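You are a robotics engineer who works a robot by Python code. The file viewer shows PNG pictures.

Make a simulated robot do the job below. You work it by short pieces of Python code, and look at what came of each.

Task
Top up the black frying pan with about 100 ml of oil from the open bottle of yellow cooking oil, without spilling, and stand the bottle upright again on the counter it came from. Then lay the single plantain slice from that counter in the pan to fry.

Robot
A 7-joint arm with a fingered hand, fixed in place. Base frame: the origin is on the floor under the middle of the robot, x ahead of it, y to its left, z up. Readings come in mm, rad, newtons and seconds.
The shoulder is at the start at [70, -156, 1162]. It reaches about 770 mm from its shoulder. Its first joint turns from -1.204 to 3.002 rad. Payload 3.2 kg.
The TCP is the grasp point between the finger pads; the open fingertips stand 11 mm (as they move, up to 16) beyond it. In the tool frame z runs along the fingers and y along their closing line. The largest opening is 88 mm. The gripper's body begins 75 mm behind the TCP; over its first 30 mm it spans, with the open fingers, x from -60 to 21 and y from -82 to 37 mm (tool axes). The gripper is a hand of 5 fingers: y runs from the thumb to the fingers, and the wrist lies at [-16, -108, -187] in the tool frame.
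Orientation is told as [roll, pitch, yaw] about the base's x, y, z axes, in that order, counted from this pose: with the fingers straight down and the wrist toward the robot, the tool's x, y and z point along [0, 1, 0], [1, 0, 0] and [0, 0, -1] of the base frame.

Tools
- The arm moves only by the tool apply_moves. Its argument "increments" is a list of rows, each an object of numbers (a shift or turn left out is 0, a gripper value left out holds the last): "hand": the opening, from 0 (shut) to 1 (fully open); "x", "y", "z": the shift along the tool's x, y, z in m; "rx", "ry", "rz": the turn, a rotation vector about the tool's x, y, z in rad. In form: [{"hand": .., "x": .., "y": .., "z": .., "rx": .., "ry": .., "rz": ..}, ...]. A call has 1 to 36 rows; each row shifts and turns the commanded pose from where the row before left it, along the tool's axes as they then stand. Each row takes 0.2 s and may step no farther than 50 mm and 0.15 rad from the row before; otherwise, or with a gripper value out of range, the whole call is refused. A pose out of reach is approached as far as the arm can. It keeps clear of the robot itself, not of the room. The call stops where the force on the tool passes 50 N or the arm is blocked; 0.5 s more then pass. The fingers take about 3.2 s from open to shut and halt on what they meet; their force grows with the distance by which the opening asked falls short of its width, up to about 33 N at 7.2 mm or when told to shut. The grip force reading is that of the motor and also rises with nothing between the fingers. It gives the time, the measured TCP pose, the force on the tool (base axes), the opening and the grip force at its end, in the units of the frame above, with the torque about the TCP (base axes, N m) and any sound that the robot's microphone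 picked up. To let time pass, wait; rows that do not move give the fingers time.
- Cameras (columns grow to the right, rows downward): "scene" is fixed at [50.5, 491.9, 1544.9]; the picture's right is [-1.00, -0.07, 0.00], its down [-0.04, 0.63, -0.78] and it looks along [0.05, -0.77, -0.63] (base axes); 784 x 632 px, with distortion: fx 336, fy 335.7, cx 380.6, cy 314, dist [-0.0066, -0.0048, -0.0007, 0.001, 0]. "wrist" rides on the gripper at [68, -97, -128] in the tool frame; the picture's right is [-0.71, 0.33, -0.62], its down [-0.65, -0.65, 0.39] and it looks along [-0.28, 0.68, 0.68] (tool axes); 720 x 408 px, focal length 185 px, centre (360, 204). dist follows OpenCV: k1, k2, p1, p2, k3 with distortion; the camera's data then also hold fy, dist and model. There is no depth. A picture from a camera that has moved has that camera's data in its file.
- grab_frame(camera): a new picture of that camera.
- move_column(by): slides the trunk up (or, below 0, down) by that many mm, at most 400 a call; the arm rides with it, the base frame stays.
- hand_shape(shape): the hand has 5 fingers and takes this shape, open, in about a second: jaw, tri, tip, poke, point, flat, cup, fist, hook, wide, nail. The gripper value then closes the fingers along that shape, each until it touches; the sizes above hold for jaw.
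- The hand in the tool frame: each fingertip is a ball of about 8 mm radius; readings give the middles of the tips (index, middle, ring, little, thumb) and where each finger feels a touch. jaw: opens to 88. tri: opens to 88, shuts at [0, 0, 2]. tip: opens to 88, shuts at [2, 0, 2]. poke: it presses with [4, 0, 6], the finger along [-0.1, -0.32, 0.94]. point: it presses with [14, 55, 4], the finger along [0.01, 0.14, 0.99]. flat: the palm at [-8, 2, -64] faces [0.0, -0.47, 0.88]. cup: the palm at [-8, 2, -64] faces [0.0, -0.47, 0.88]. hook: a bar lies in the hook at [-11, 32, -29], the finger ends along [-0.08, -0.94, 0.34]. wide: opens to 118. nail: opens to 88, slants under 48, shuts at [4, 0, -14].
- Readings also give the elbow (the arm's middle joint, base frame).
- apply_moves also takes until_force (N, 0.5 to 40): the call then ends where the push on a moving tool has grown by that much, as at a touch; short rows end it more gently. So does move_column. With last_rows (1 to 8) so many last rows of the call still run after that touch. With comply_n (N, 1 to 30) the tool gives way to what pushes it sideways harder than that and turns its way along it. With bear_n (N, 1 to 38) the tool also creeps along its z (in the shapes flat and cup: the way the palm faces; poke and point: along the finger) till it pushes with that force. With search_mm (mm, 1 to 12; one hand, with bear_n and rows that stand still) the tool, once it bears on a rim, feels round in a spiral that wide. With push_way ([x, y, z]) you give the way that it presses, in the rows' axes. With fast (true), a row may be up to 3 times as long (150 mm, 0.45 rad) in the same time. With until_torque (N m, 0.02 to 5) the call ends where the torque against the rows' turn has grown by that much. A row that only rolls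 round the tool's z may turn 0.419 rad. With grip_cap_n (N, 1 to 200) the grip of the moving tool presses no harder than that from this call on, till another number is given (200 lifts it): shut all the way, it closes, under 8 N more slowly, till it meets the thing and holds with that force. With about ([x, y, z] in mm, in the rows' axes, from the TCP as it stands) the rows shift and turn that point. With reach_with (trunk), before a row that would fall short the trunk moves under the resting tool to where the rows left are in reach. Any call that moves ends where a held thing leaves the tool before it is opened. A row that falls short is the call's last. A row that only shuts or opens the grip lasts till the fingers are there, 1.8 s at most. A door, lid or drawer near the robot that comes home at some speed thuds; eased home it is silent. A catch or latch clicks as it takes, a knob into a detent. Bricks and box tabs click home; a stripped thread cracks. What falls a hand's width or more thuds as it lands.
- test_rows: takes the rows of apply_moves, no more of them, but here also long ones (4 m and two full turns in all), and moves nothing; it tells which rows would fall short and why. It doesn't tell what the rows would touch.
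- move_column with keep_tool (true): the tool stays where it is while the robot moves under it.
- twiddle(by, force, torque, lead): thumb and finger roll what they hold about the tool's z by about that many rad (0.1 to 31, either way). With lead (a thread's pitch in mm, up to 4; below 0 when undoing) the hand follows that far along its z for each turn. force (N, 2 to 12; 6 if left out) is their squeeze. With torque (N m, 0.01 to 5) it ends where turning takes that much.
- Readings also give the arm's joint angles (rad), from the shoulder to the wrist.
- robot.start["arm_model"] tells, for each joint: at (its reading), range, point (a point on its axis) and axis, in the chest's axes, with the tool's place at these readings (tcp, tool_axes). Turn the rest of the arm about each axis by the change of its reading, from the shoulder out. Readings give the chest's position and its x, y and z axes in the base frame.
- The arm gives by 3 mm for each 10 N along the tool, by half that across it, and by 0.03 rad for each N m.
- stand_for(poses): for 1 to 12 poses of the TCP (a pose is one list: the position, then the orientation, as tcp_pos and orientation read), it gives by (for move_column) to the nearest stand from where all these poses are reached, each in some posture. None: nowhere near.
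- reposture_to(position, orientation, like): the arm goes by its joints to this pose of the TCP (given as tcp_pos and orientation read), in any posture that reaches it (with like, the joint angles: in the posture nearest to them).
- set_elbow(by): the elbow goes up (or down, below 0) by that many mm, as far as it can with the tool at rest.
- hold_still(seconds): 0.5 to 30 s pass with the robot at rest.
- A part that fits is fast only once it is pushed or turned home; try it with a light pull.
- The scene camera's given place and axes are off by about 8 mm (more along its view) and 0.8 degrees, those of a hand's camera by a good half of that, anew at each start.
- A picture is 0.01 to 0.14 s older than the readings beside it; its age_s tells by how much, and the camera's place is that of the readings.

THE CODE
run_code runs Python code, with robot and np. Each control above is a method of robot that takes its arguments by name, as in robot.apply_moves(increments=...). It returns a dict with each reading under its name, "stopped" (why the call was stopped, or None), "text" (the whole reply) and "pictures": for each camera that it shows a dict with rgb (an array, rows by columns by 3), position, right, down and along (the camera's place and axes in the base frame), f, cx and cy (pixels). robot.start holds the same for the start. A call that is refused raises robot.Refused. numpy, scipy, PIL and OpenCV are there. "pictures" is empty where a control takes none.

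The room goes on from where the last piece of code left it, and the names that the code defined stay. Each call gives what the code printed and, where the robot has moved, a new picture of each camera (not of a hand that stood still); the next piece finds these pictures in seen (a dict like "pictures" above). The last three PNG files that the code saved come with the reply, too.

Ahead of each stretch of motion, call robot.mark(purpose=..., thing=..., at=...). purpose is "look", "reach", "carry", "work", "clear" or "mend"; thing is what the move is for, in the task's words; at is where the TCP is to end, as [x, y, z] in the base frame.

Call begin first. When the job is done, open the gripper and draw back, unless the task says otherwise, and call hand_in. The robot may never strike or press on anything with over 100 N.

Request:
begin()

```text
The code runs in /workdir/runs/start0.
time_s: 0.0
tcp_pos: [431.0, -139.9, 1318.2]
orientation: [0.001, -0.005, -0.003]
contact_force: [-0.2, 0.8, -0.1]
moment: [0.0, 0.01, -0.05]
width: 87.8
gripper_force: 0.0
shape: jaw
fingertips: [[8.8, 50.1, -1.5], [-10.0, 51.8, 2.8], [-27.9, 50.8, -0.7], [-46.1, 46.5, -20.6], [-0.3, -52.8, 2.3]]
joint angles: [2.648, 0.88, 1.386, 1.6, 1.847, 1.71, -2.424]
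elbow: [161.6, -332.4, 1318.0]
trunk travel left (down, up): [-787.0, 53.0]
chest position: [0.7, -1.2, 1161.2]
chest axes: [[1.0, -0.0002, -0.0004], [0.0002, 1.0, 0.0013], [0.0004, -0.0013, 1.0]]
at 0 s; pictures: scene, wrist
```

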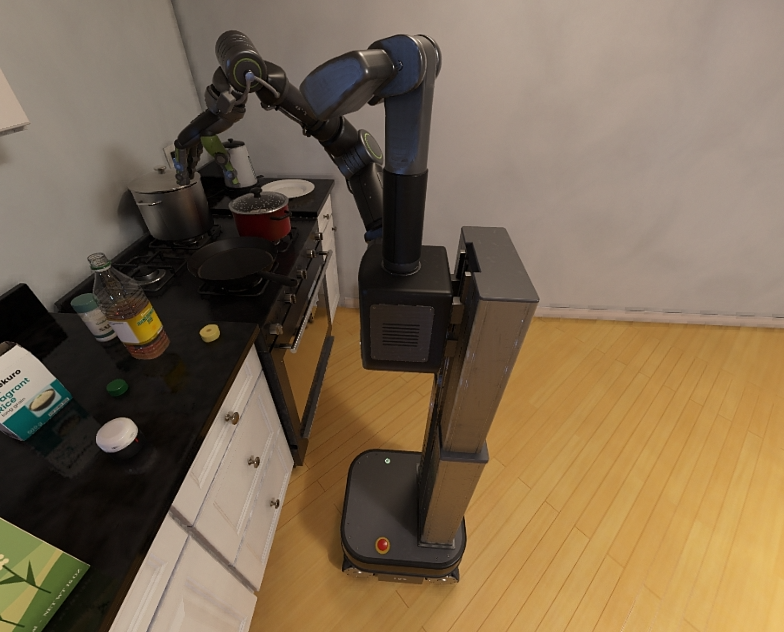

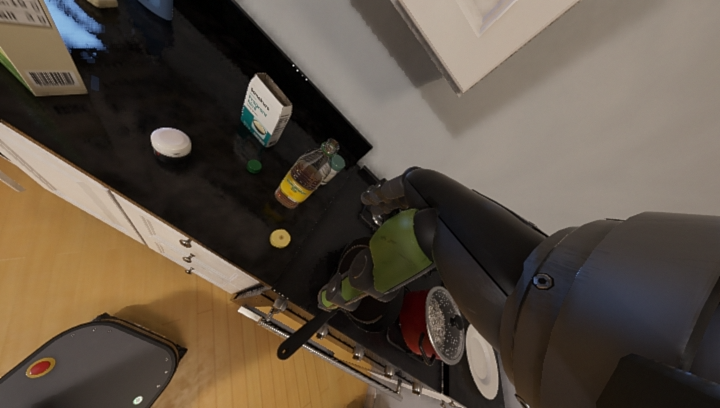

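```python
import cv2, json
from PIL import Image
S=robot.start
for k,v in S.items():
    if k!='pictures': print(k, v)
for c,p in S['pictures'].items():
    print(c,{k:v for k,v in p.items() if k!='rgb'})
def crop(p,x0,y0,x1,y1,s,name,gamma=1.0):
    im=p['rgb'] if isinstance(p,dict) else p
    a=im[y0:y1,x0:x1]
    a=(255*(a/255.)**gamma).astype(np.uint8)
    a=cv2.resize(a,None,fx=s,fy=s,interpolation=cv2.INTER_CUBIC)
    Image.fromarray(a).save(name)
crop(S['pictures']['scene'],40,140,340,400,4,'a.png',0.6)
crop(S['pictures']['wrist'],220,110,460,370,4,'b.png',0.6)
```

```text
stopped None
text time_s: 0.0
tcp_pos: [431.0, -139.9, 1318.2]
orientation: [0.001, -0.005, -0.003]
contact_force: [-0.2, 0.8, -0.1]
moment: [0.0, 0.01, -0.05]
width: 87.8
gripper_force: 0.0
shape: jaw
fingertips: [[8.8, 50.1, -1.5], [-10.0, 51.8, 2.8], [-27.9, 50.8, -0.7], [-46.1, 46.5, -20.6], [-0.3, -52.8, 2.3]]
joint angles: [2.648, 0.88, 1.386, 1.6, 1.847, 1.71, -2.424]
elbow: [161.6, -332.4, 1318.0]
trunk travel left (down, up): [-787.0, 53.0]
chest position: [0.7, -1.2, 1161.2]
chest axes: [[1.0, -0.0002, -0.0004], [0.0002, 1.0, 0.0013], [0.0004, -0.0013, 1.0]]
time_s 0.0
tcp_pos [431.0, -139.9, 1318.2]
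orientation [0.001, -0.005, -0.003]
contact_force [-0.2, 0.8, -0.1]
moment [0.0, 0.01, -0.05]
width 87.8
gripper_force 0.0
shape jaw
fingertips [[8.8, 50.1, -1.5], [-10.0, 51.8, 2.8], [-27.9, 50.8, -0.7], [-46.1, 46.5, -20.6], [-0.3, -52.8, 2.3]]
joint angles [2.648, 0.88, 1.386, 1.6, 1.847, 1.71, -2.424]
elbow [161.6, -332.4, 1318.0]
trunk travel left (down, up) [-787.0, 53.0]
chest position [0.7, -1.2, 1161.2]
chest axes [[1.0, -0.0002, -0.0004], [0.0002, 1.0, 0.0013], [0.0004, -0.0013, 1.0]]
arm_model {'at': [2.64801, 0.8793, 1.38632, 1.60029, 1.84621, 1.71095, -2.42513], 'range': [[-1.15192, 2.96706], [-0.40143, 2.56563], [-2.56563, 2.56563], [0.03491, 2.51327], [-2.86234, 2.86234], [-2.00713, 2.00713], [-3.00197, 3.00197]], 'point': [[69.6, -88.6, 0.4], [69.6, -154.2, 0.5], [92.1, -211.6, 42.4], [159.2, -327.8, 156.6], [217.6, -285.9, 227.4], [322.7, -152.2, 343.1], [355.9, -152.3, 299.2]], 'axis': [[0.0, -1.0, 0.0013], [0.8808, -0.0006, -0.4734], [0.3019, -0.7695, 0.5628], [-0.799, 0.1177, 0.5897], [0.5109, 0.6501, 0.5624], [-0.5225, 0.7544, -0.3974], [0.6046, -0.0009, -0.7965]], 'slides': [False, False, False, False, False, False, False], 'tcp': [431.1, -136.2, 156.6], 'tool_axes': [[0.0009, 1.0, -0.0004], [1.0, -0.0009, 0.0035], [0.0035, -0.0004, -1.0]]}
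scene {'position': array([  50.5,  491.9, 1544.9]), 'right': array([-0.9976, -0.0693,  0.    ]), 'down': array([-0.0437,  0.6291, -0.7761]), 'along': array([ 0.0538, -0.7742, -0.6306]), 'f': 336.0, 'cx': 380.6, 'cy': 314.0, 'fy': 335.7, 'dist': array([-0.0066, -0.0048, -0.0007,  0.001 ,  0.    ]), 'model': 'radial', 'age_s': 0.104}
wrist {'position': array([ 334.3,  -72.5, 1446.1]), 'right': array([ 0.3286, -0.7105,  0.6223]), 'down': array([-0.6543, -0.6464, -0.3924]), 'along': array([ 0.681 , -0.2782, -0.6773]), 'f': 184.6, 'cx': 360.0, 'cy': 204.0, 'age_s': 0.029}
at 0 s; pictures: a.png, b.png
```

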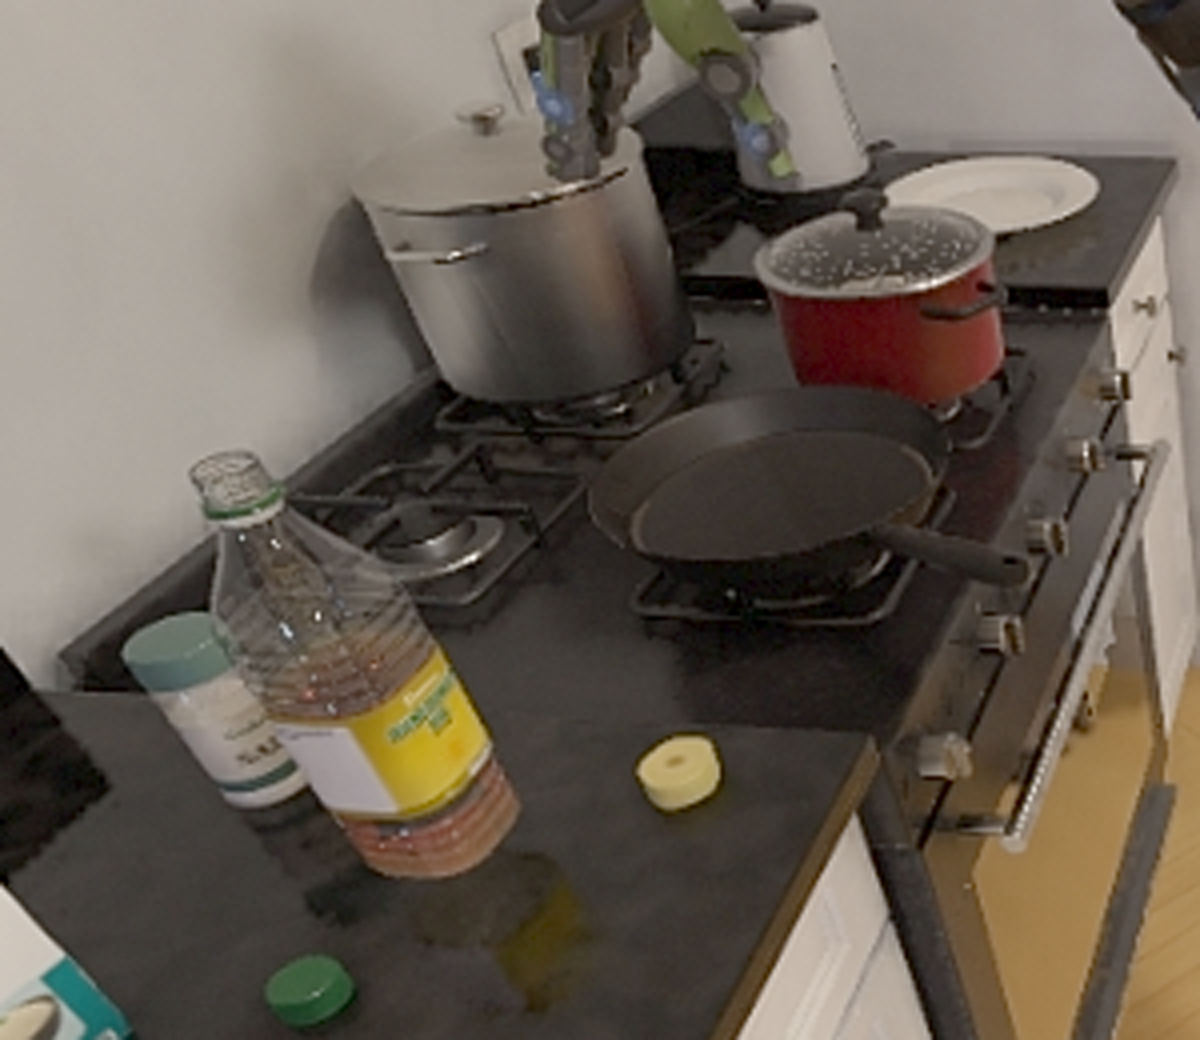

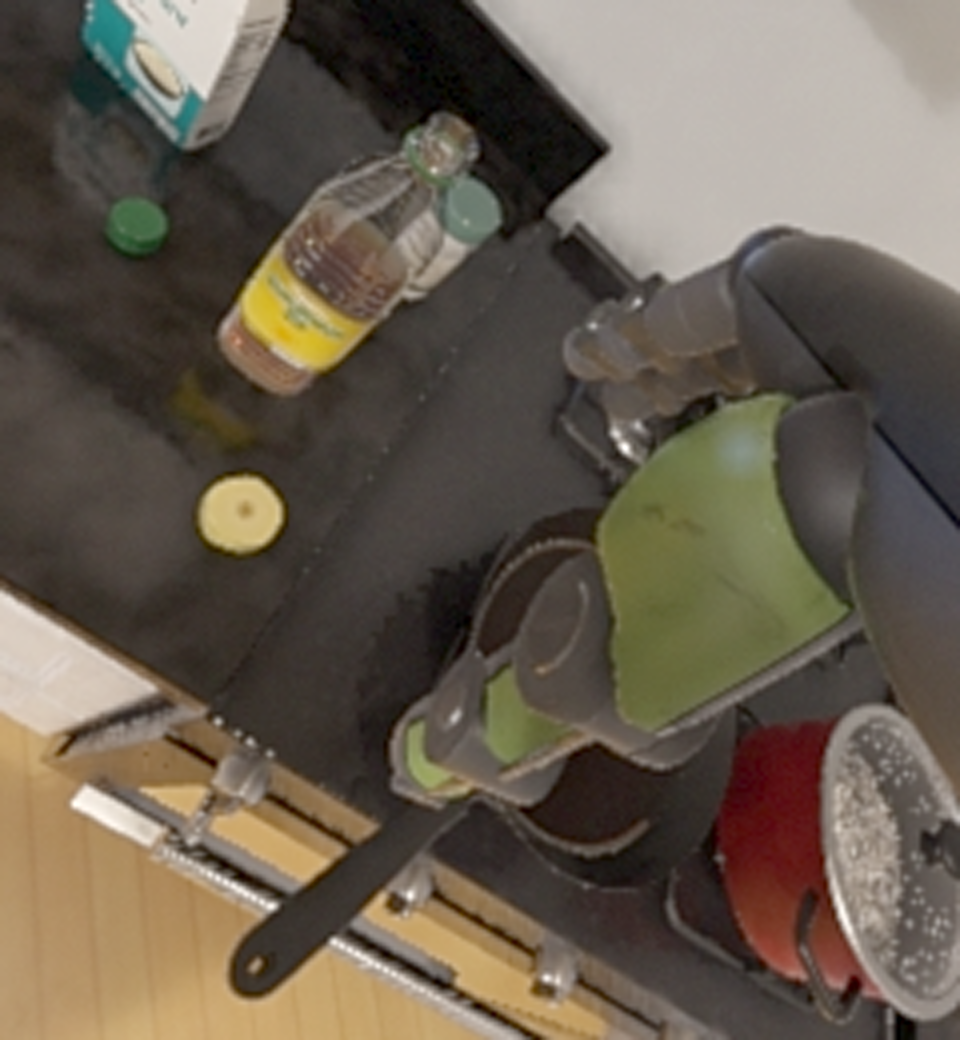

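```python
from scipy.spatial.transform import Rotation as Rot
from scipy.optimize import least_squares
np.set_printoptions(precision=3,suppress=True,linewidth=160)
def camK(p):
    K=np.array([[p['f'],0,p['cx']],[0,p.get('fy',p['f']),p['cy']],[0,0,1.]])
    d=np.array(p.get('dist',np.zeros(5)),float)
    R=np.array([p['right'],p['down'],p['along']],float)
    return K,d,R,np.array(p['position'],float)
def ray(p,u,v):
    K,d,R,o=camK(p)
    n=cv2.undistortPoints(np.array([[[u,v]]],float),K,d)[0,0]
    w=R.T@np.array([n[0],n[1],1]); return o,w/np.linalg.norm(w)
def proj(p,X):
    K,d,R,o=camK(p)
    X=np.atleast_2d(np.array(X,float))
    c=(X-o)@R.T
    uv,_=cv2.projectPoints(c,np.zeros(3),np.zeros(3),K,d)
    return uv[:,0]
def tri(*obs):
    A=np.zeros((3,3));b=np.zeros(3);rs=[]
    for p,u,v in obs:
        o,w=ray(p,u,v);M=np.eye(3)-np.outer(w,w);A+=M;b+=M@o;rs.append((o,M))
    X=np.linalg.solve(A,b)
    return X,[round(float(np.linalg.norm(M@(X-o))),1) for o,M in rs]
def onz(p,u,v,z):
    o,w=ray(p,u,v);return o+w*(z-o[2])/w[2]
sc=S['pictures']['scene'];wr=S['pictures']['wrist']
A=lambda x,y:(sc,40+(x+.5)/4-.5,140+(y+.5)/4-.5)
B=lambda x,y:(wr,220+(x+.5)/4-.5,110+(y+.5)/4-.5)
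for n,a,b in [('slice top',A(677,761),B(244,510)),('cap',A(308,980),B(138,222)),('mouth',A(225,467),B(451,140)),('salt',A(175,640),B(472,208)),('handle hole',A(1012,568),B(257,968)),('counter corner',A(872,738),B(208,708)),('red knob',A(863,197),B(948,850))]:
    print(n,tri(a,b))
crop(sc,70,240,190,370,8,'a.png',0.7)
crop(wr,260,125,360,220,10,'b.png',0.7)
```

```text
slice top (array([ 531.033, -113.445,  974.704]), [0.7, 0.7])
cap (array([658.097,  63.759, 962.475]), [3.0, 3.0])
mouth (array([ 655.768,  -57.631, 1208.865]), [7.0, 7.0])
salt (array([ 799.143,  -96.511, 1065.399]), [6.7, 6.7])
handle hole (array([ 338.28 , -234.084, 1049.217]), [3.6, 3.6])
counter corner (array([ 432.38 , -171.119,  950.122]), [1.5, 1.5])
red knob (array([ 515.565, -528.726, 1189.63 ]), [4.7, 4.7])
at 0 s; pictures: a.png, b.png
```

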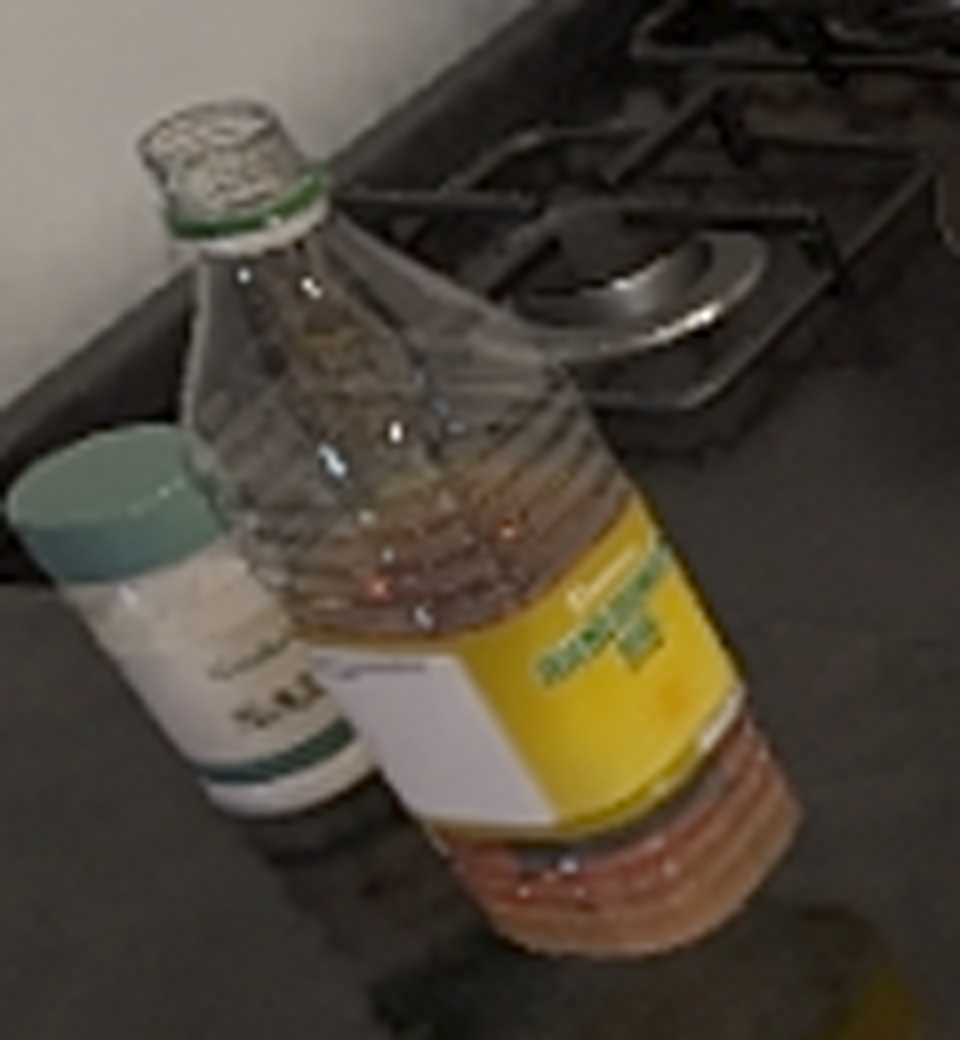

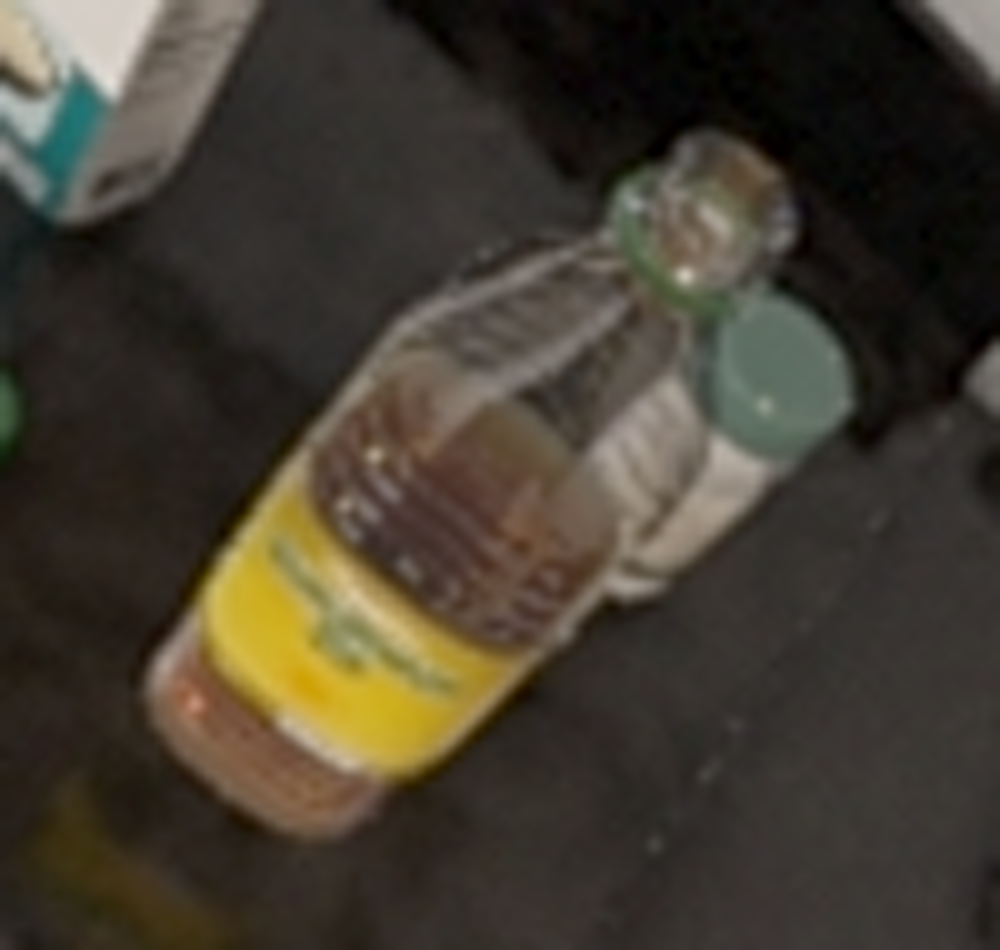

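```python
def gcrop(p,x0,y0,x1,y1,s,name,gamma=0.7,step=10,pts=None,lines=None,grid=True):
    im=p['rgb'] if isinstance(p,dict) else p
    a=im[y0:y1,x0:x1]
    a=(255*(a/255.)**gamma).astype(np.uint8)
    a=np.ascontiguousarray(cv2.resize(a,None,fx=s,fy=s,interpolation=cv2.INTER_CUBIC))
    T=lambda u,v:(int(round((u-x0+.5)*s-.5)),int(round((v-y0+.5)*s-.5)))
    if grid:
        for u in range((x0//step+1)*step,x1,step):
            X=T(u,0)[0];cv2.line(a,(X,0),(X,8),(0,255,255),1);cv2.putText(a,str(u),(X-12,20),0,0.4,(0,255,255),1)
            for v in range((y0//step+1)*step,y1,step):
                cv2.circle(a,T(u,v),1,(0,255,255),-1)
        for v in range((y0//step+1)*step,y1,step):
            Y=T(0,v)[1];cv2.line(a,(0,Y),(8,Y),(0,255,255),1);cv2.putText(a,str(v),(10,Y+4),0,0.4,(0,255,255),1)
    if pts is not None:
        for u,v in pts: cv2.circle(a,T(u,v),3,(255,0,0),-1)
    if lines is not None:
        for L in lines:
            cv2.polylines(a,[np.array([T(u,v) for u,v in L],np.int32)],False,(255,0,255),1,cv2.LINE_AA)
    Image.fromarray(a).save(name)
R0=np.array([[0,1,0],[1,0,0],[0,0,-1.]]).T
def Rof(o): return Rot.from_euler('xyz',o).as_matrix()@R0
def oof(R): return Rot.from_matrix(R@R0.T).as_euler('xyz')
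def pose(r): return np.array(r['tcp_pos'],float),Rof(r['orientation'])
def tips(r):
    t,R=pose(r);return t+np.array(r['fingertips'])@R.T
gcrop(sc,160,120,260,200,10,'a.png',pts=proj(sc,tips(S)))
gcrop(sc,0,320,300,632,4,'b.png',step=20)
gcrop(wr,0,0,320,300,4,'c.png',step=20)
print(proj(wr,tips(S)),proj(sc,tips(S)))
```

```text
[[370.513 196.142]
 [379.867 207.644]
 [392.286 217.067]
 [415.946 224.119]
 [334.716 293.057]] [[181.256 192.004]
 [186.241 190.867]
 [190.7   186.095]
 [193.924 173.215]
 [235.107 193.728]]
at 0 s; pictures: a.png, b.png, c.png
```

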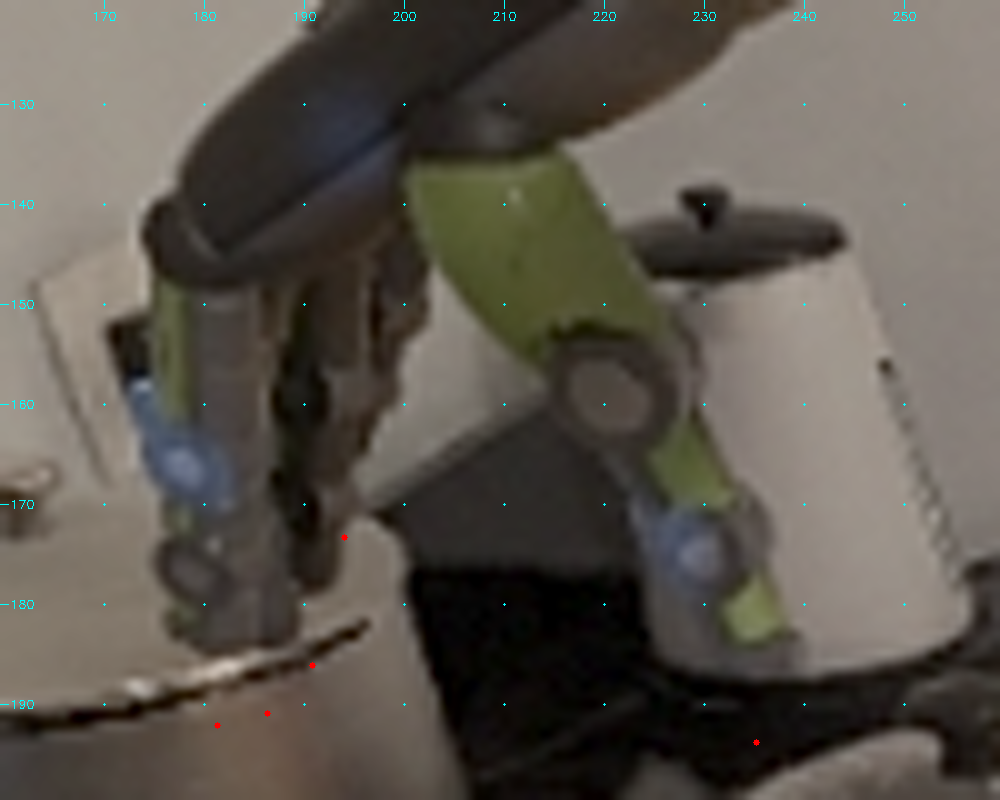

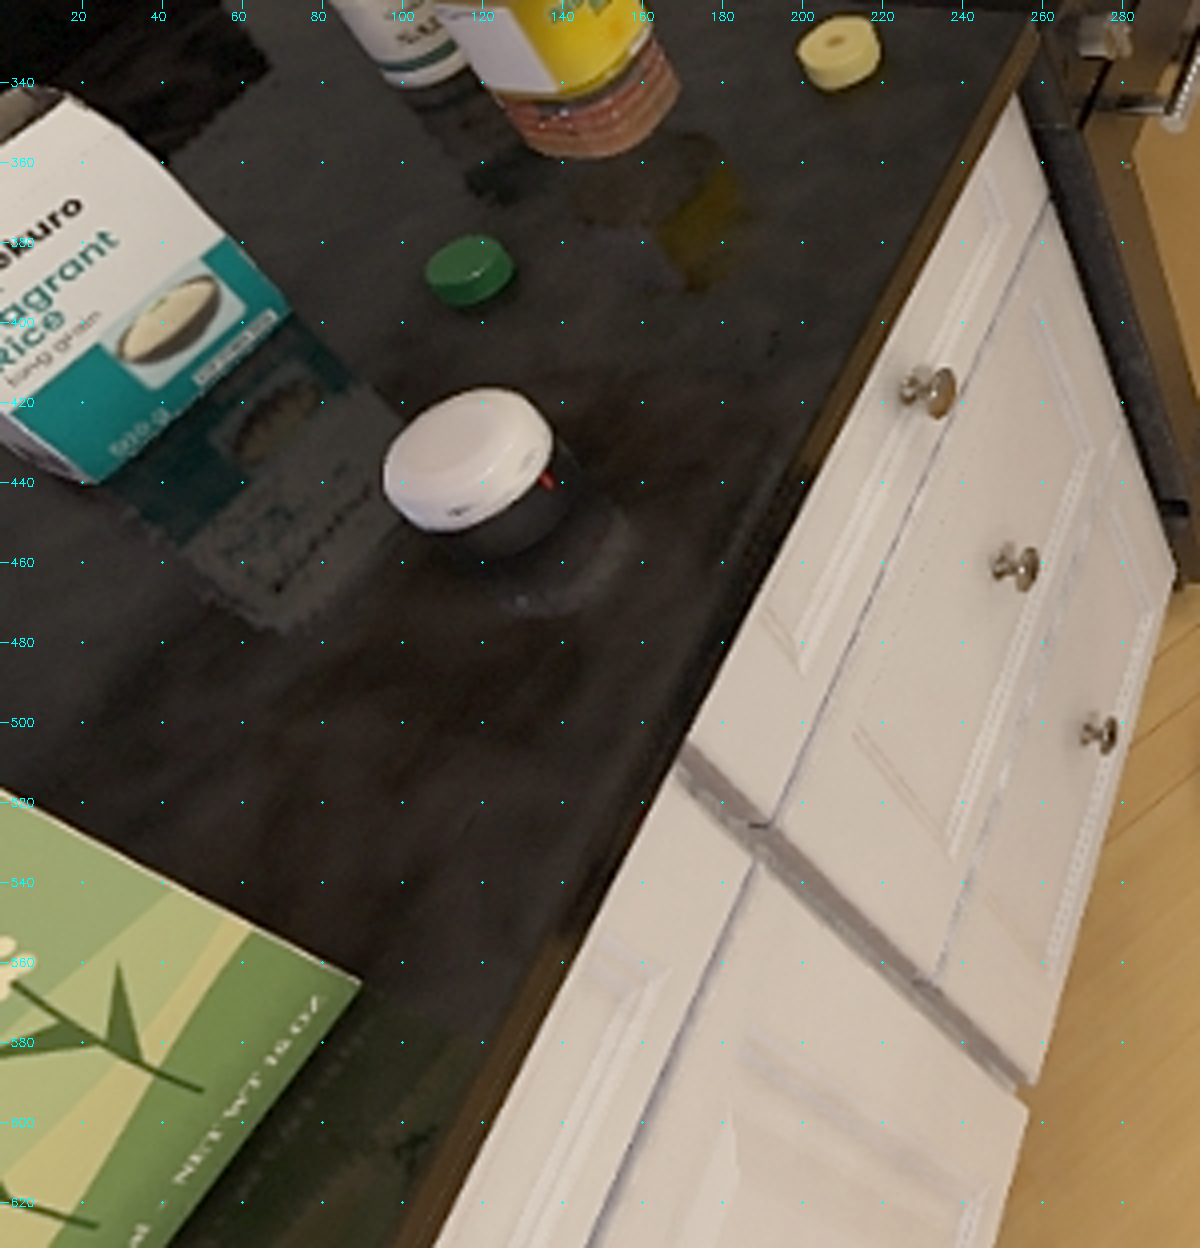

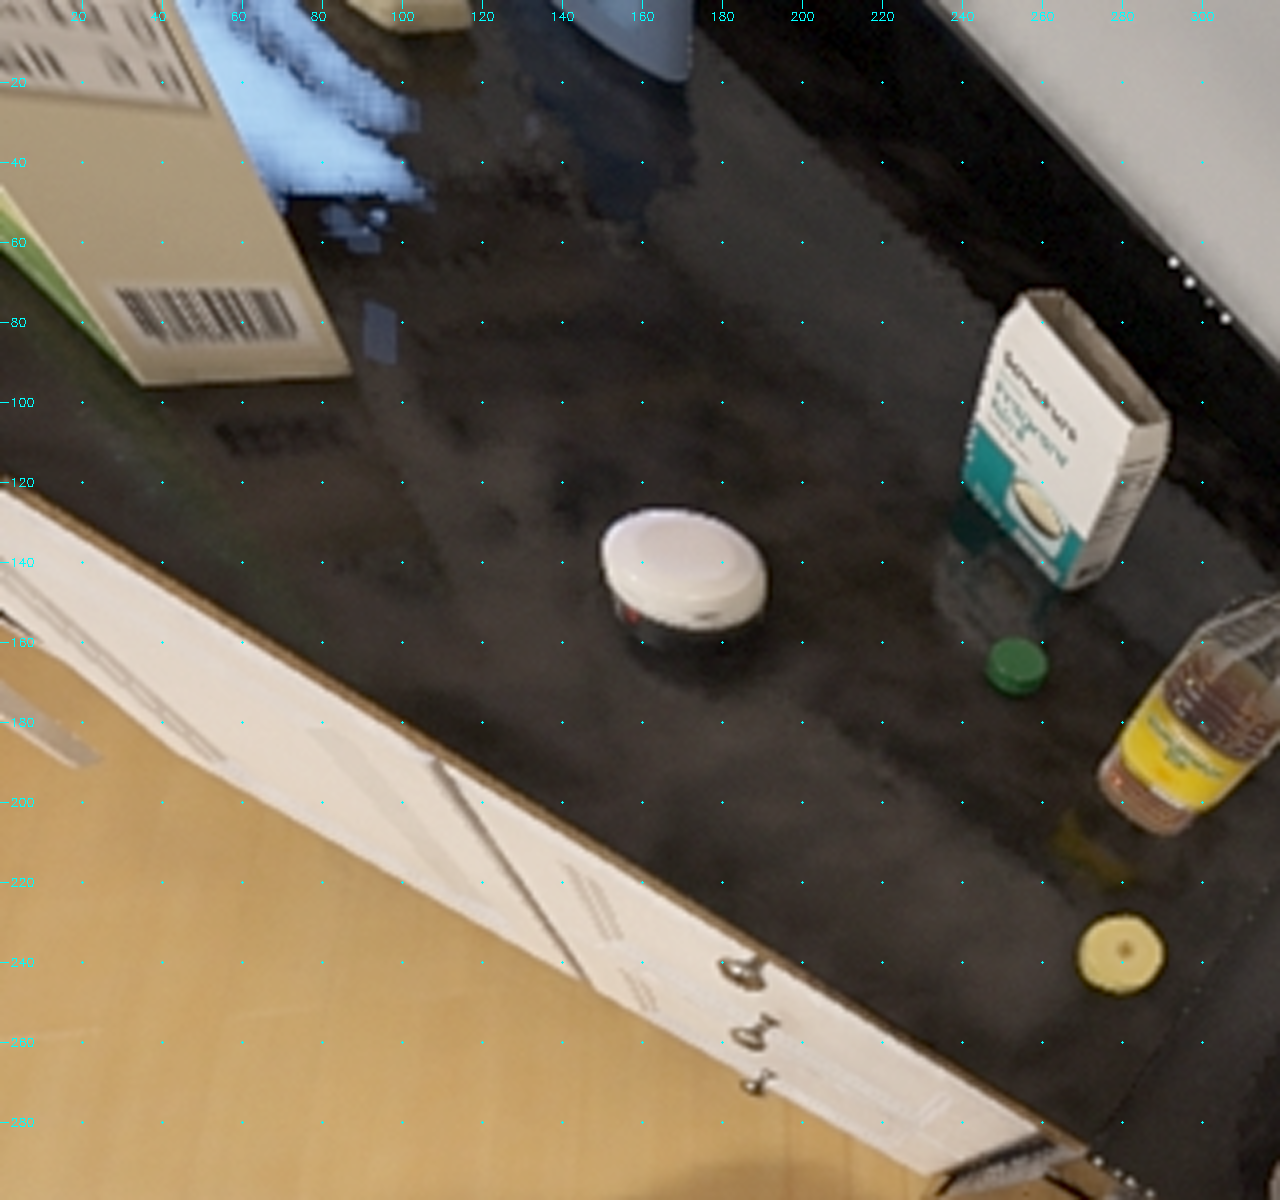

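```python
gcrop(wr,300,170,440,330,7,'a.png',pts=proj(wr,tips(S)))
gcrop(sc,330,440,480,600,6,'b.png',step=20)
gcrop(wr,0,300,200,408,6,'c.png',step=20)
```

```text
at 0 s; pictures: a.png, b.png, c.png
```

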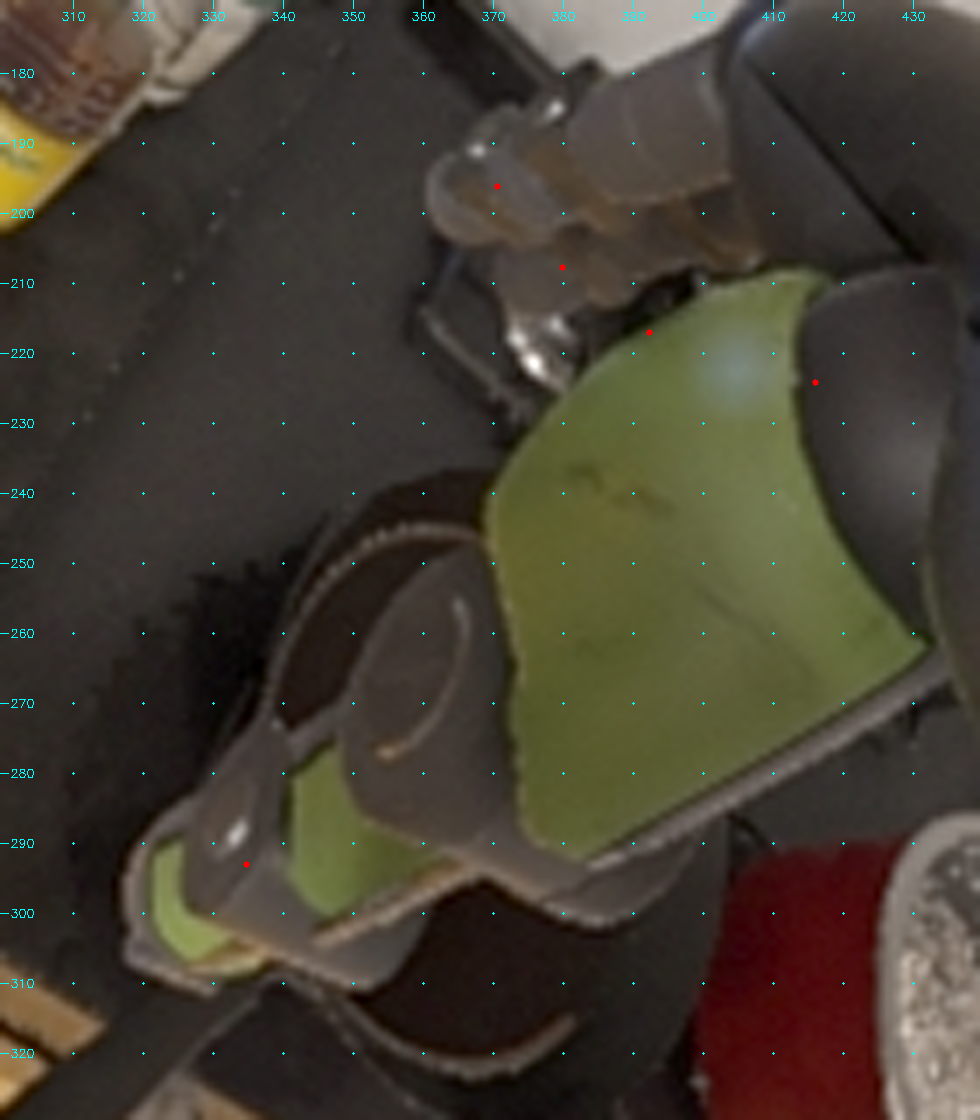

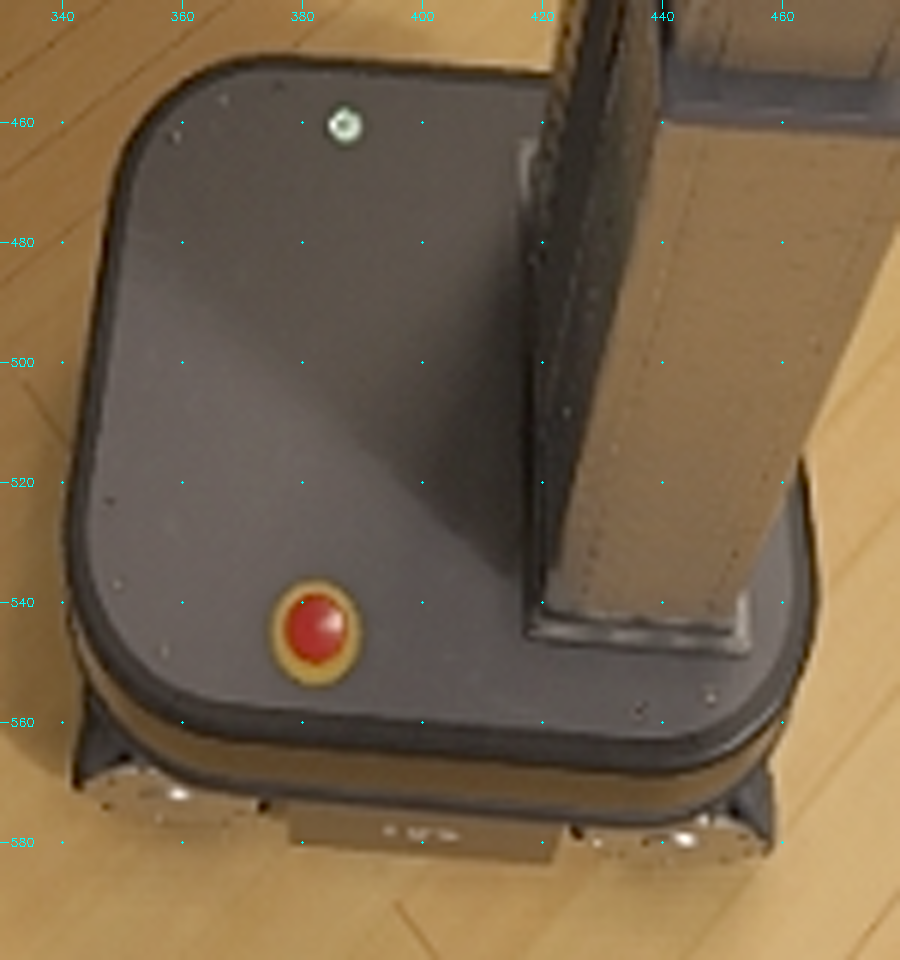

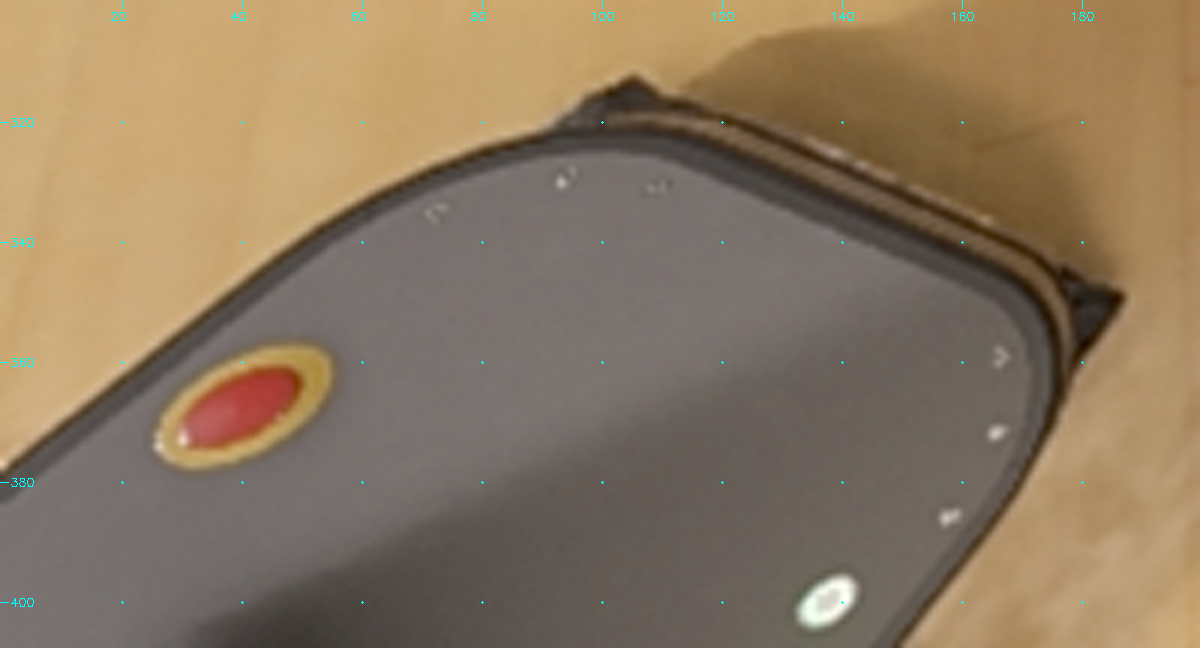

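```python
gcrop(sc,175,170,345,360,6,'a.png',gamma=0.55)
gcrop(wr,225,220,510,408,5,'b.png',gamma=0.55)
```

```text
at 0 s; pictures: a.png, b.png
```

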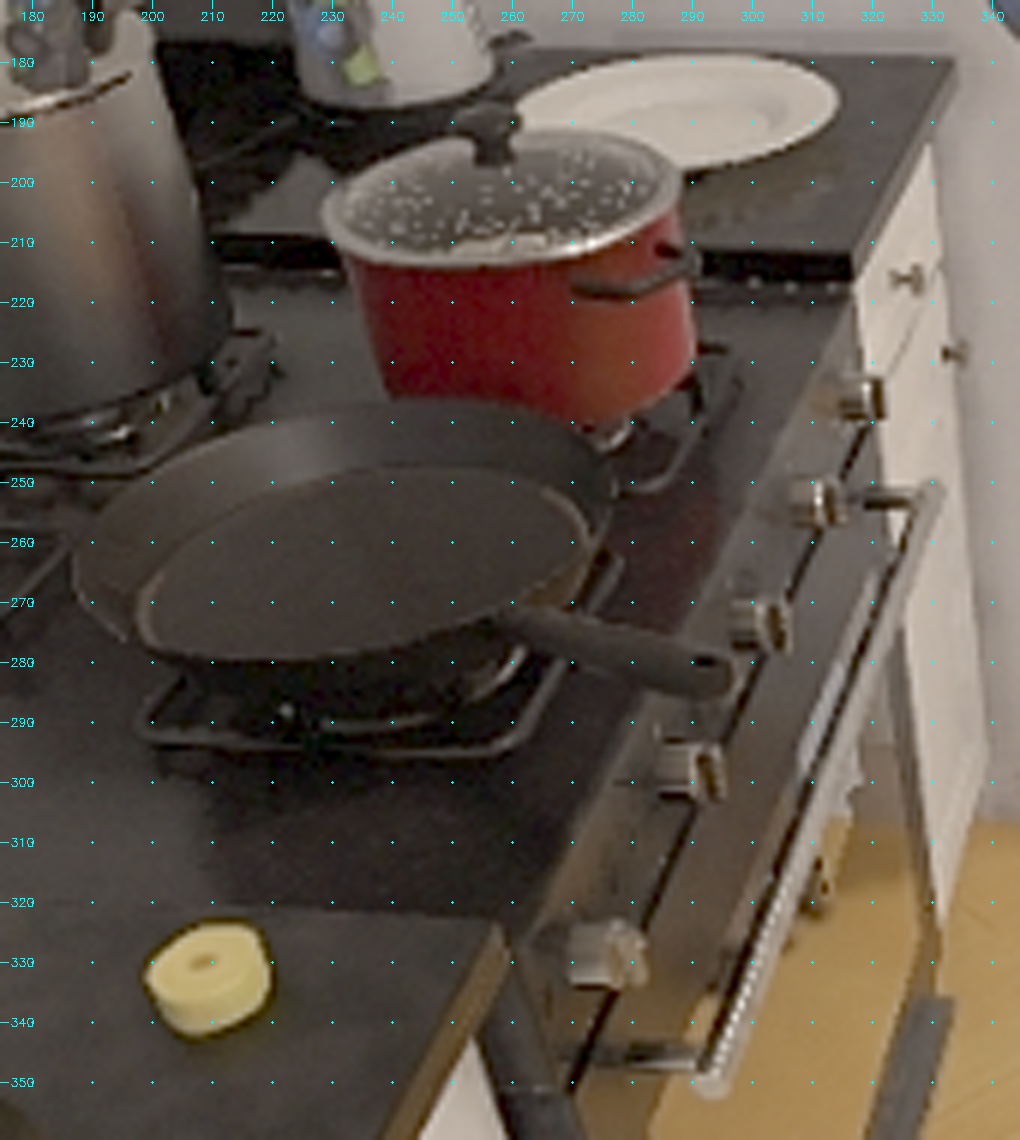

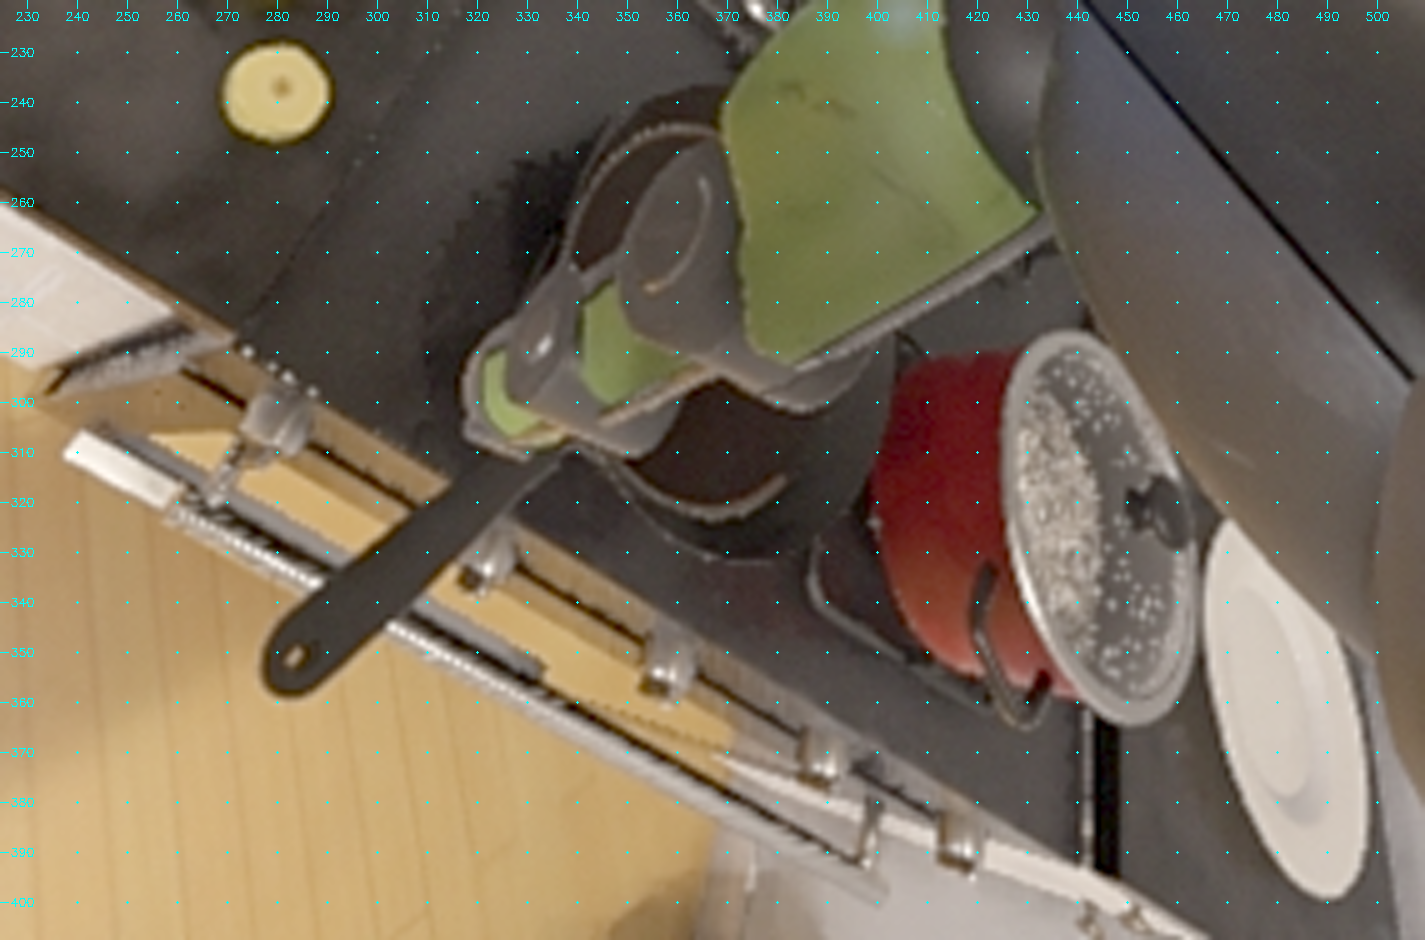

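```python
W={'w0':(wr,pose(S))}
OBS={
'gbox':{'s':(89.5,565),'w0':(34.7,95.5)},
'riceL':{'s':(24,440),'w0':(239.8,119)},
'riceR':{'s':(72.5,396.5),'w0':(265.7,146.5)},
'riceT':{'s':(16,343.5),'w0':(282,106.5)},
'timer':{'s':(136,439.5),'w0':(157.5,153)},
'k1':{'s':(235,417.3),'w0':(184.5,243.5)},
'k2':{'s':(256.5,461.5),'w0':(186.5,259)},
'k3':{'s':(277,503),'w0':(187.7,271)},
'dot':{'s':(208.2,330),'w0':(280.9,237.1)},
'cap':{'s':(116.3,384.3),'w0':(253.9,165)},
'estop':{'s':(382.2,545.2),'w0':(40.7,367.3)},
'led':{'s':(387,460.4),'w0':(137.5,399.8)},
'sc1':{'s':(357.2,548.2),'w0':(72.3,335)},
'sc2':{'s':(349,537),'w0':(94,329.3)},
'sc3':{'s':(347.8,523),'w0':(109,330.7)},
'sc4':{'s':(359,462.3),'w0':(166.2,359)},
'sc5':{'s':(366.8,456.2),'w0':(165.8,371.6)},
'sc6':{'s':(376.2,454.2),'w0':(158,385.8)},
'hole':{'s':(292.5,280.5),'w0':(283.6,350.8)},
'corner':{'s':(257.8,323),'w0':(272.3,286.5)},
'mouth':{'s':(95.6,256.1),'w0':(333,144)},
'salt':{'s':(83.2,299.3),'w0':(338.1,161.8)},
'rknob':{'s':(255.6,189.3),'w0':(458.5,322)},
'corner2':{'s':(316.8,211.7),'w0':(448.5,395.5)},
}
PLANE=['gbox','riceL','riceR','corner','corner2']
TIPOBS=[(tips(S)[0],(181,180)),(tips(S)[4],(234.5,183))]
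WTIP=[(np.array(S['fingertips'][0]),(368.5,197.2))]
def adj(p,rv,dt):
    q=dict(p);Rm=Rot.from_rotvec(rv).as_matrix()
    for k in('right','down','along'):q[k]=Rm@np.array(p[k])
    q['position']=np.array(p['position'])+dt;return q
CAL=np.zeros(12)
def cs(p,c=None):
    c=CAL if c is None else c
    return adj(p,c[0:3],c[3:6])
def cw(p,ps,c=None):
    c=CAL if c is None else c
    return adj(p,ps[1]@c[6:9],ps[1]@c[9:12])
ZC=None
def bundle(verbose=True):
    global CAL,PTS
    names=list(OBS)
    def cams(c):
        d={'s':cs(sc,c)}
        for k,(p,ps) in W.items(): d[k]=cw(p,ps,c)
        return d
    C=cams(CAL)
    X0=np.array([tri(*[(C[k],*uv) for k,uv in OBS[n].items()])[0] for n in names])
    def f(x):
        c=x[:12];zc=x[12];X=x[13:].reshape(-1,3);C=cams(c);r=[]
        for k in C:
            idx=[i for i,n in enumerate(names) if k in OBS[n]]
            if idx: r+=list(((proj(C[k],X[idx])-np.array([OBS[names[i]][k] for i in idx]))/0.6).ravel())
        for n in PLANE: r.append((X[names.index(n),2]-zc)/1.5)
        for P,uv in TIPOBS: r+=list((proj(C['s'],P)[0]-uv)/1.2)
        t,R=W['w0'][1]
        for P,uv in WTIP: r+=list((proj(C['w0'],t+R@P)[0]-uv)/2)
        r+=list(c[0:3]/0.012)+list(c[3:6]/8)+list(c[6:9]/0.007)+list(c[9:12]/4)
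        if ZC is not None: r.append((zc-ZC)/1.0)
        return np.array(r)
    s=least_squares(f,np.r_[CAL,950,X0.ravel()],x_scale=np.r_[[.01]*3,[5]*3,[.01]*3,[5]*3,5,[5]*X0.size],loss='soft_l1')
    CAL=s.x[:12];PTS=dict(zip(names,s.x[13:].reshape(-1,3)))
    cov=np.linalg.inv(s.jac.T@s.jac);sd=np.sqrt(np.diag(cov))
    print('cal',CAL,'zc',s.x[12],sd[12],'cost',s.cost)
    C=cams(CAL)
    if verbose:
        for i,n in enumerate(names): print(n,PTS[n].round(1),sd[13+3*i:16+3*i].round(1),[round(float(np.linalg.norm(proj(C[k],PTS[n])[0]-uv)),1) for k,uv in OBS[n].items()])
    return C
C=bundle()
```

```text
cal [  0.01    0.005   0.003   0.141   4.244 -10.808   0.005  -0.002  -0.001  -0.451   2.138  -1.848] zc 920.0277691002057 7.179977926632499 cost 6.217843189375264
gbox [499.6 388.  919.9] [4.9 6.2 7.2] [0.0, 0.1]
riceL [780.  205.8 920.6] [7.4 4.6 7.3] [0.2, 0.3]
riceR [763.7  97.7 920.1] [7.  3.9 7.3] [0.2, 0.4]
riceT [ 768.1  103.9 1089.8] [6.7 3.6 5.4] [0.3, 0.7]
timer [534.2 197.7 947. ] [4.5 4.1 6.6] [0.1, 0.1]
k1 [441.9  48.9 806. ] [4.1 3.6 8.6] [0.1, 0.2]
k2 [442.7  48.6 580.1] [ 5.2  4.5 12.4] [0.3, 0.3]
k3 [442.4  48.1 281. ] [ 6.8  5.9 18.2] [0.4, 0.7]
dot [ 546.3 -118.5  939. ] [4.4 3.7 7. ] [0.2, 0.2]
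cap [670.9  68.9 936.5] [5.7 3.5 7.1] [0.1, 0.1]
estop [ 66.4 139.7 258.2] [ 8.   6.4 17.8] [0.2, 0.1]
led [  67.4 -144.4  262.4] [ 7.9  6.9 17.9] [0.1, 0.1]
sc1 [147.4 153.9 256.1] [ 7.4  6.3 17.9] [0.1, 0.0]
sc2 [177.6 124.  256.3] [ 7.2  6.2 17.9] [0.2, 0.2]
sc3 [188.1  85.6 263.8] [ 7.1  6.1 17.8] [0.2, 0.2]
sc4 [ 177.  -129.9  258.2] [ 7.1  6.8 18.3] [0.3, 0.3]
sc5 [ 148.  -158.3  256.7] [ 7.3  7.  18.2] [0.1, 0.0]
sc6 [ 110.8 -168.4  259.2] [ 7.6  7.1 18.1] [0.3, 0.2]
hole [ 342.9 -244.5 1020.9] [3.  4.4 5.9] [0.1, 0.0]
corner [ 440.4 -179.1  919.4] [3.5 4.3 7.2] [0.5, 0.2]
mouth [ 674.5  -58.9 1188.5] [5.2 2.9 3.9] [0.2, 0.2]
salt [ 826.8 -101.9 1035.6] [7.8 4.1 6.5] [0.2, 0.3]
rknob [ 585.6 -683.9 1107.8] [ 9.7 21.2 10. ] [0.3, 0.2]
corner2 [ 442.1 -941.7  920.1] [ 5.9 17.8  7.3] [0.1, 0.1]
at 0 s; pictures: none, as the robot has not moved
```

```python
def circ(c,r,n=60,ax=None):
    a=np.linspace(0,2*np.pi,n+1)
    if ax is None: e1,e2=np.array([1,0,0.]),np.array([0,1,0.])
    else:
        e1=np.cross(ax,[0.3,0.5,0.1]);e1/=np.linalg.norm(e1);e2=np.cross(ax,e1)
    return np.array(c)+r*(np.outer(np.cos(a),e1)+np.outer(np.sin(a),e2))
def axdist(p,u,v,c,ax=np.array([0,0,1.])):
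    o,w=ray(p,u,v);n=np.cross(w,ax);n/=np.linalg.norm(n)
    d=(o-c)@n
    s=np.linalg.lstsq(np.c_[w,-ax],c-o,rcond=None)[0]
    return round(d,1),round(s[1],1)
bc=np.array([674.5,-58.9,920])
a8=lambda x,y:(70+(x+.5)/8-.5,240+(y+.5)/8-.5)
b10=lambda x,y:(260+(x+.5)/10-.5,125+(y+.5)/10-.5)
print('scene')
for q in [(138,150),(272,112),(165,215),(328,178),(197,270),(335,212),(183,410),(545,345),(300,650),(640,495),(415,820),(745,690),(490,925),(800,810)]:
    print(q,axdist(C['s'],*a8(*q),bc))
print('wrist')
for q in [(675,150),(790,240),(390,330),(290,465),(530,655),(205,590),(430,765),(150,670),(360,825)]:
    print(q,axdist(C['w0'],*b10(*q),bc))
rim_s=[(186.7,264),(190,256),(200,248.5),(215,241.5),(230,237.5),(245,236),(260,237.5),(272,242.5),(277,251),(274,260),(265,268.5),(250,274.5),(235,278.3),(220,279.8),(205,279),(195,276),(189,271)]
rim_w=[(365,236.7),(356,238.7),(347,244.5),(341,256),(337.5,270),(346,315),(355,324.5),(365,330.3),(375,332),(385,330),(395,321),(401.5,305),(403.5,292)]
oil_s=[(198.5,272),(202,265),(210,259),(220,254),(235,249.3),(250,247.8),(262,249.5),(270,254),(272.5,259)]
oil_w=[(366,245.7),(358,245),(350,248.5),(343,257),(339,267),(352,316),(360,321),(368,322.5),(376,320),(381,315.5)]
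def fitcirc(obs,x0):
    def f(x):
        return [np.linalg.norm(onz(p,u,v,x[2])[:2]-x[:2])-x[3] for p,L in obs for u,v in L]
    s=least_squares(f,x0);return s.x,np.std(s.fun)
rim,e=fitcirc([(C['s'],rim_s),(C['w0'],rim_w)],[550,-330,1000,120]);print(rim,e)
oil0,e=fitcirc([(C['s'],oil_s),(C['w0'],oil_w)],[550,-330,970,100]);print(oil0,e)
red_s=[(228,205),(235,197.5),(270,191.5),(283,194),(288.5,199),(283,206),(270,211.5),(255,214),(240,213),(231,210)]
red_w=[(440,286),(430,290),(425,305),(425.5,325),(432,347),(441,361),(451,364.3),(460,358),(464,343),(456,303)]
print(fitcirc([(C['s'],red_s),(C['w0'],red_w)],[580,-680,1070,100]))
```

```text
scene
(138, 150) (np.float64(-14.9), np.float64(269.3))
(272, 112) (np.float64(14.4), np.float64(268.5))
(165, 215) (np.float64(-17.4), np.float64(251.3))
(328, 178) (np.float64(17.9), np.float64(247.5))
(197, 270) (np.float64(-17.9), np.float64(234.9))
(335, 212) (np.float64(15.4), np.float64(238.1))
(183, 410) (np.float64(-37.2), np.float64(200.4))
(545, 345) (np.float64(43.3), np.float64(183.2))
(300, 650) (np.float64(-45.4), np.float64(122.1))
(640, 495) (np.float64(46.2), np.float64(128.3))
(415, 820) (np.float64(-45.4), np.float64(55.5))
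(745, 690) (np.float64(45.8), np.float64(51.0))
(490, 925) (np.float64(-44.7), np.float64(9.8))
(800, 810) (np.float64(43.1), np.float64(-0.0))
wrist
(675, 150) (np.float64(-15.3), np.float64(267.4))
(790, 240) (np.float64(14.9), np.float64(270.9))
(390, 330) (np.float64(-40.8), np.float64(170.6))
(290, 465) (np.float64(-41.7), np.float64(104.7))
(530, 655) (np.float64(39.1), np.float64(104.8))
(205, 590) (np.float64(-41.0), np.float64(32.8))
(430, 765) (np.float64(41.6), np.float64(31.7))
(150, 670) (np.float64(-40.7), np.float64(-21.4))
(360, 825) (np.float64(39.8), np.float64(-21.5))
[ 593.704 -423.922  982.926  139.935] 1.5285498433676261
[ 593.051 -424.816  946.569  117.161] 1.9423562428338852
(array([ 589.566, -693.799, 1057.621,  110.018]), np.float64(2.2486552038958196))
at 0 s; pictures: none, as the robot has not moved
```

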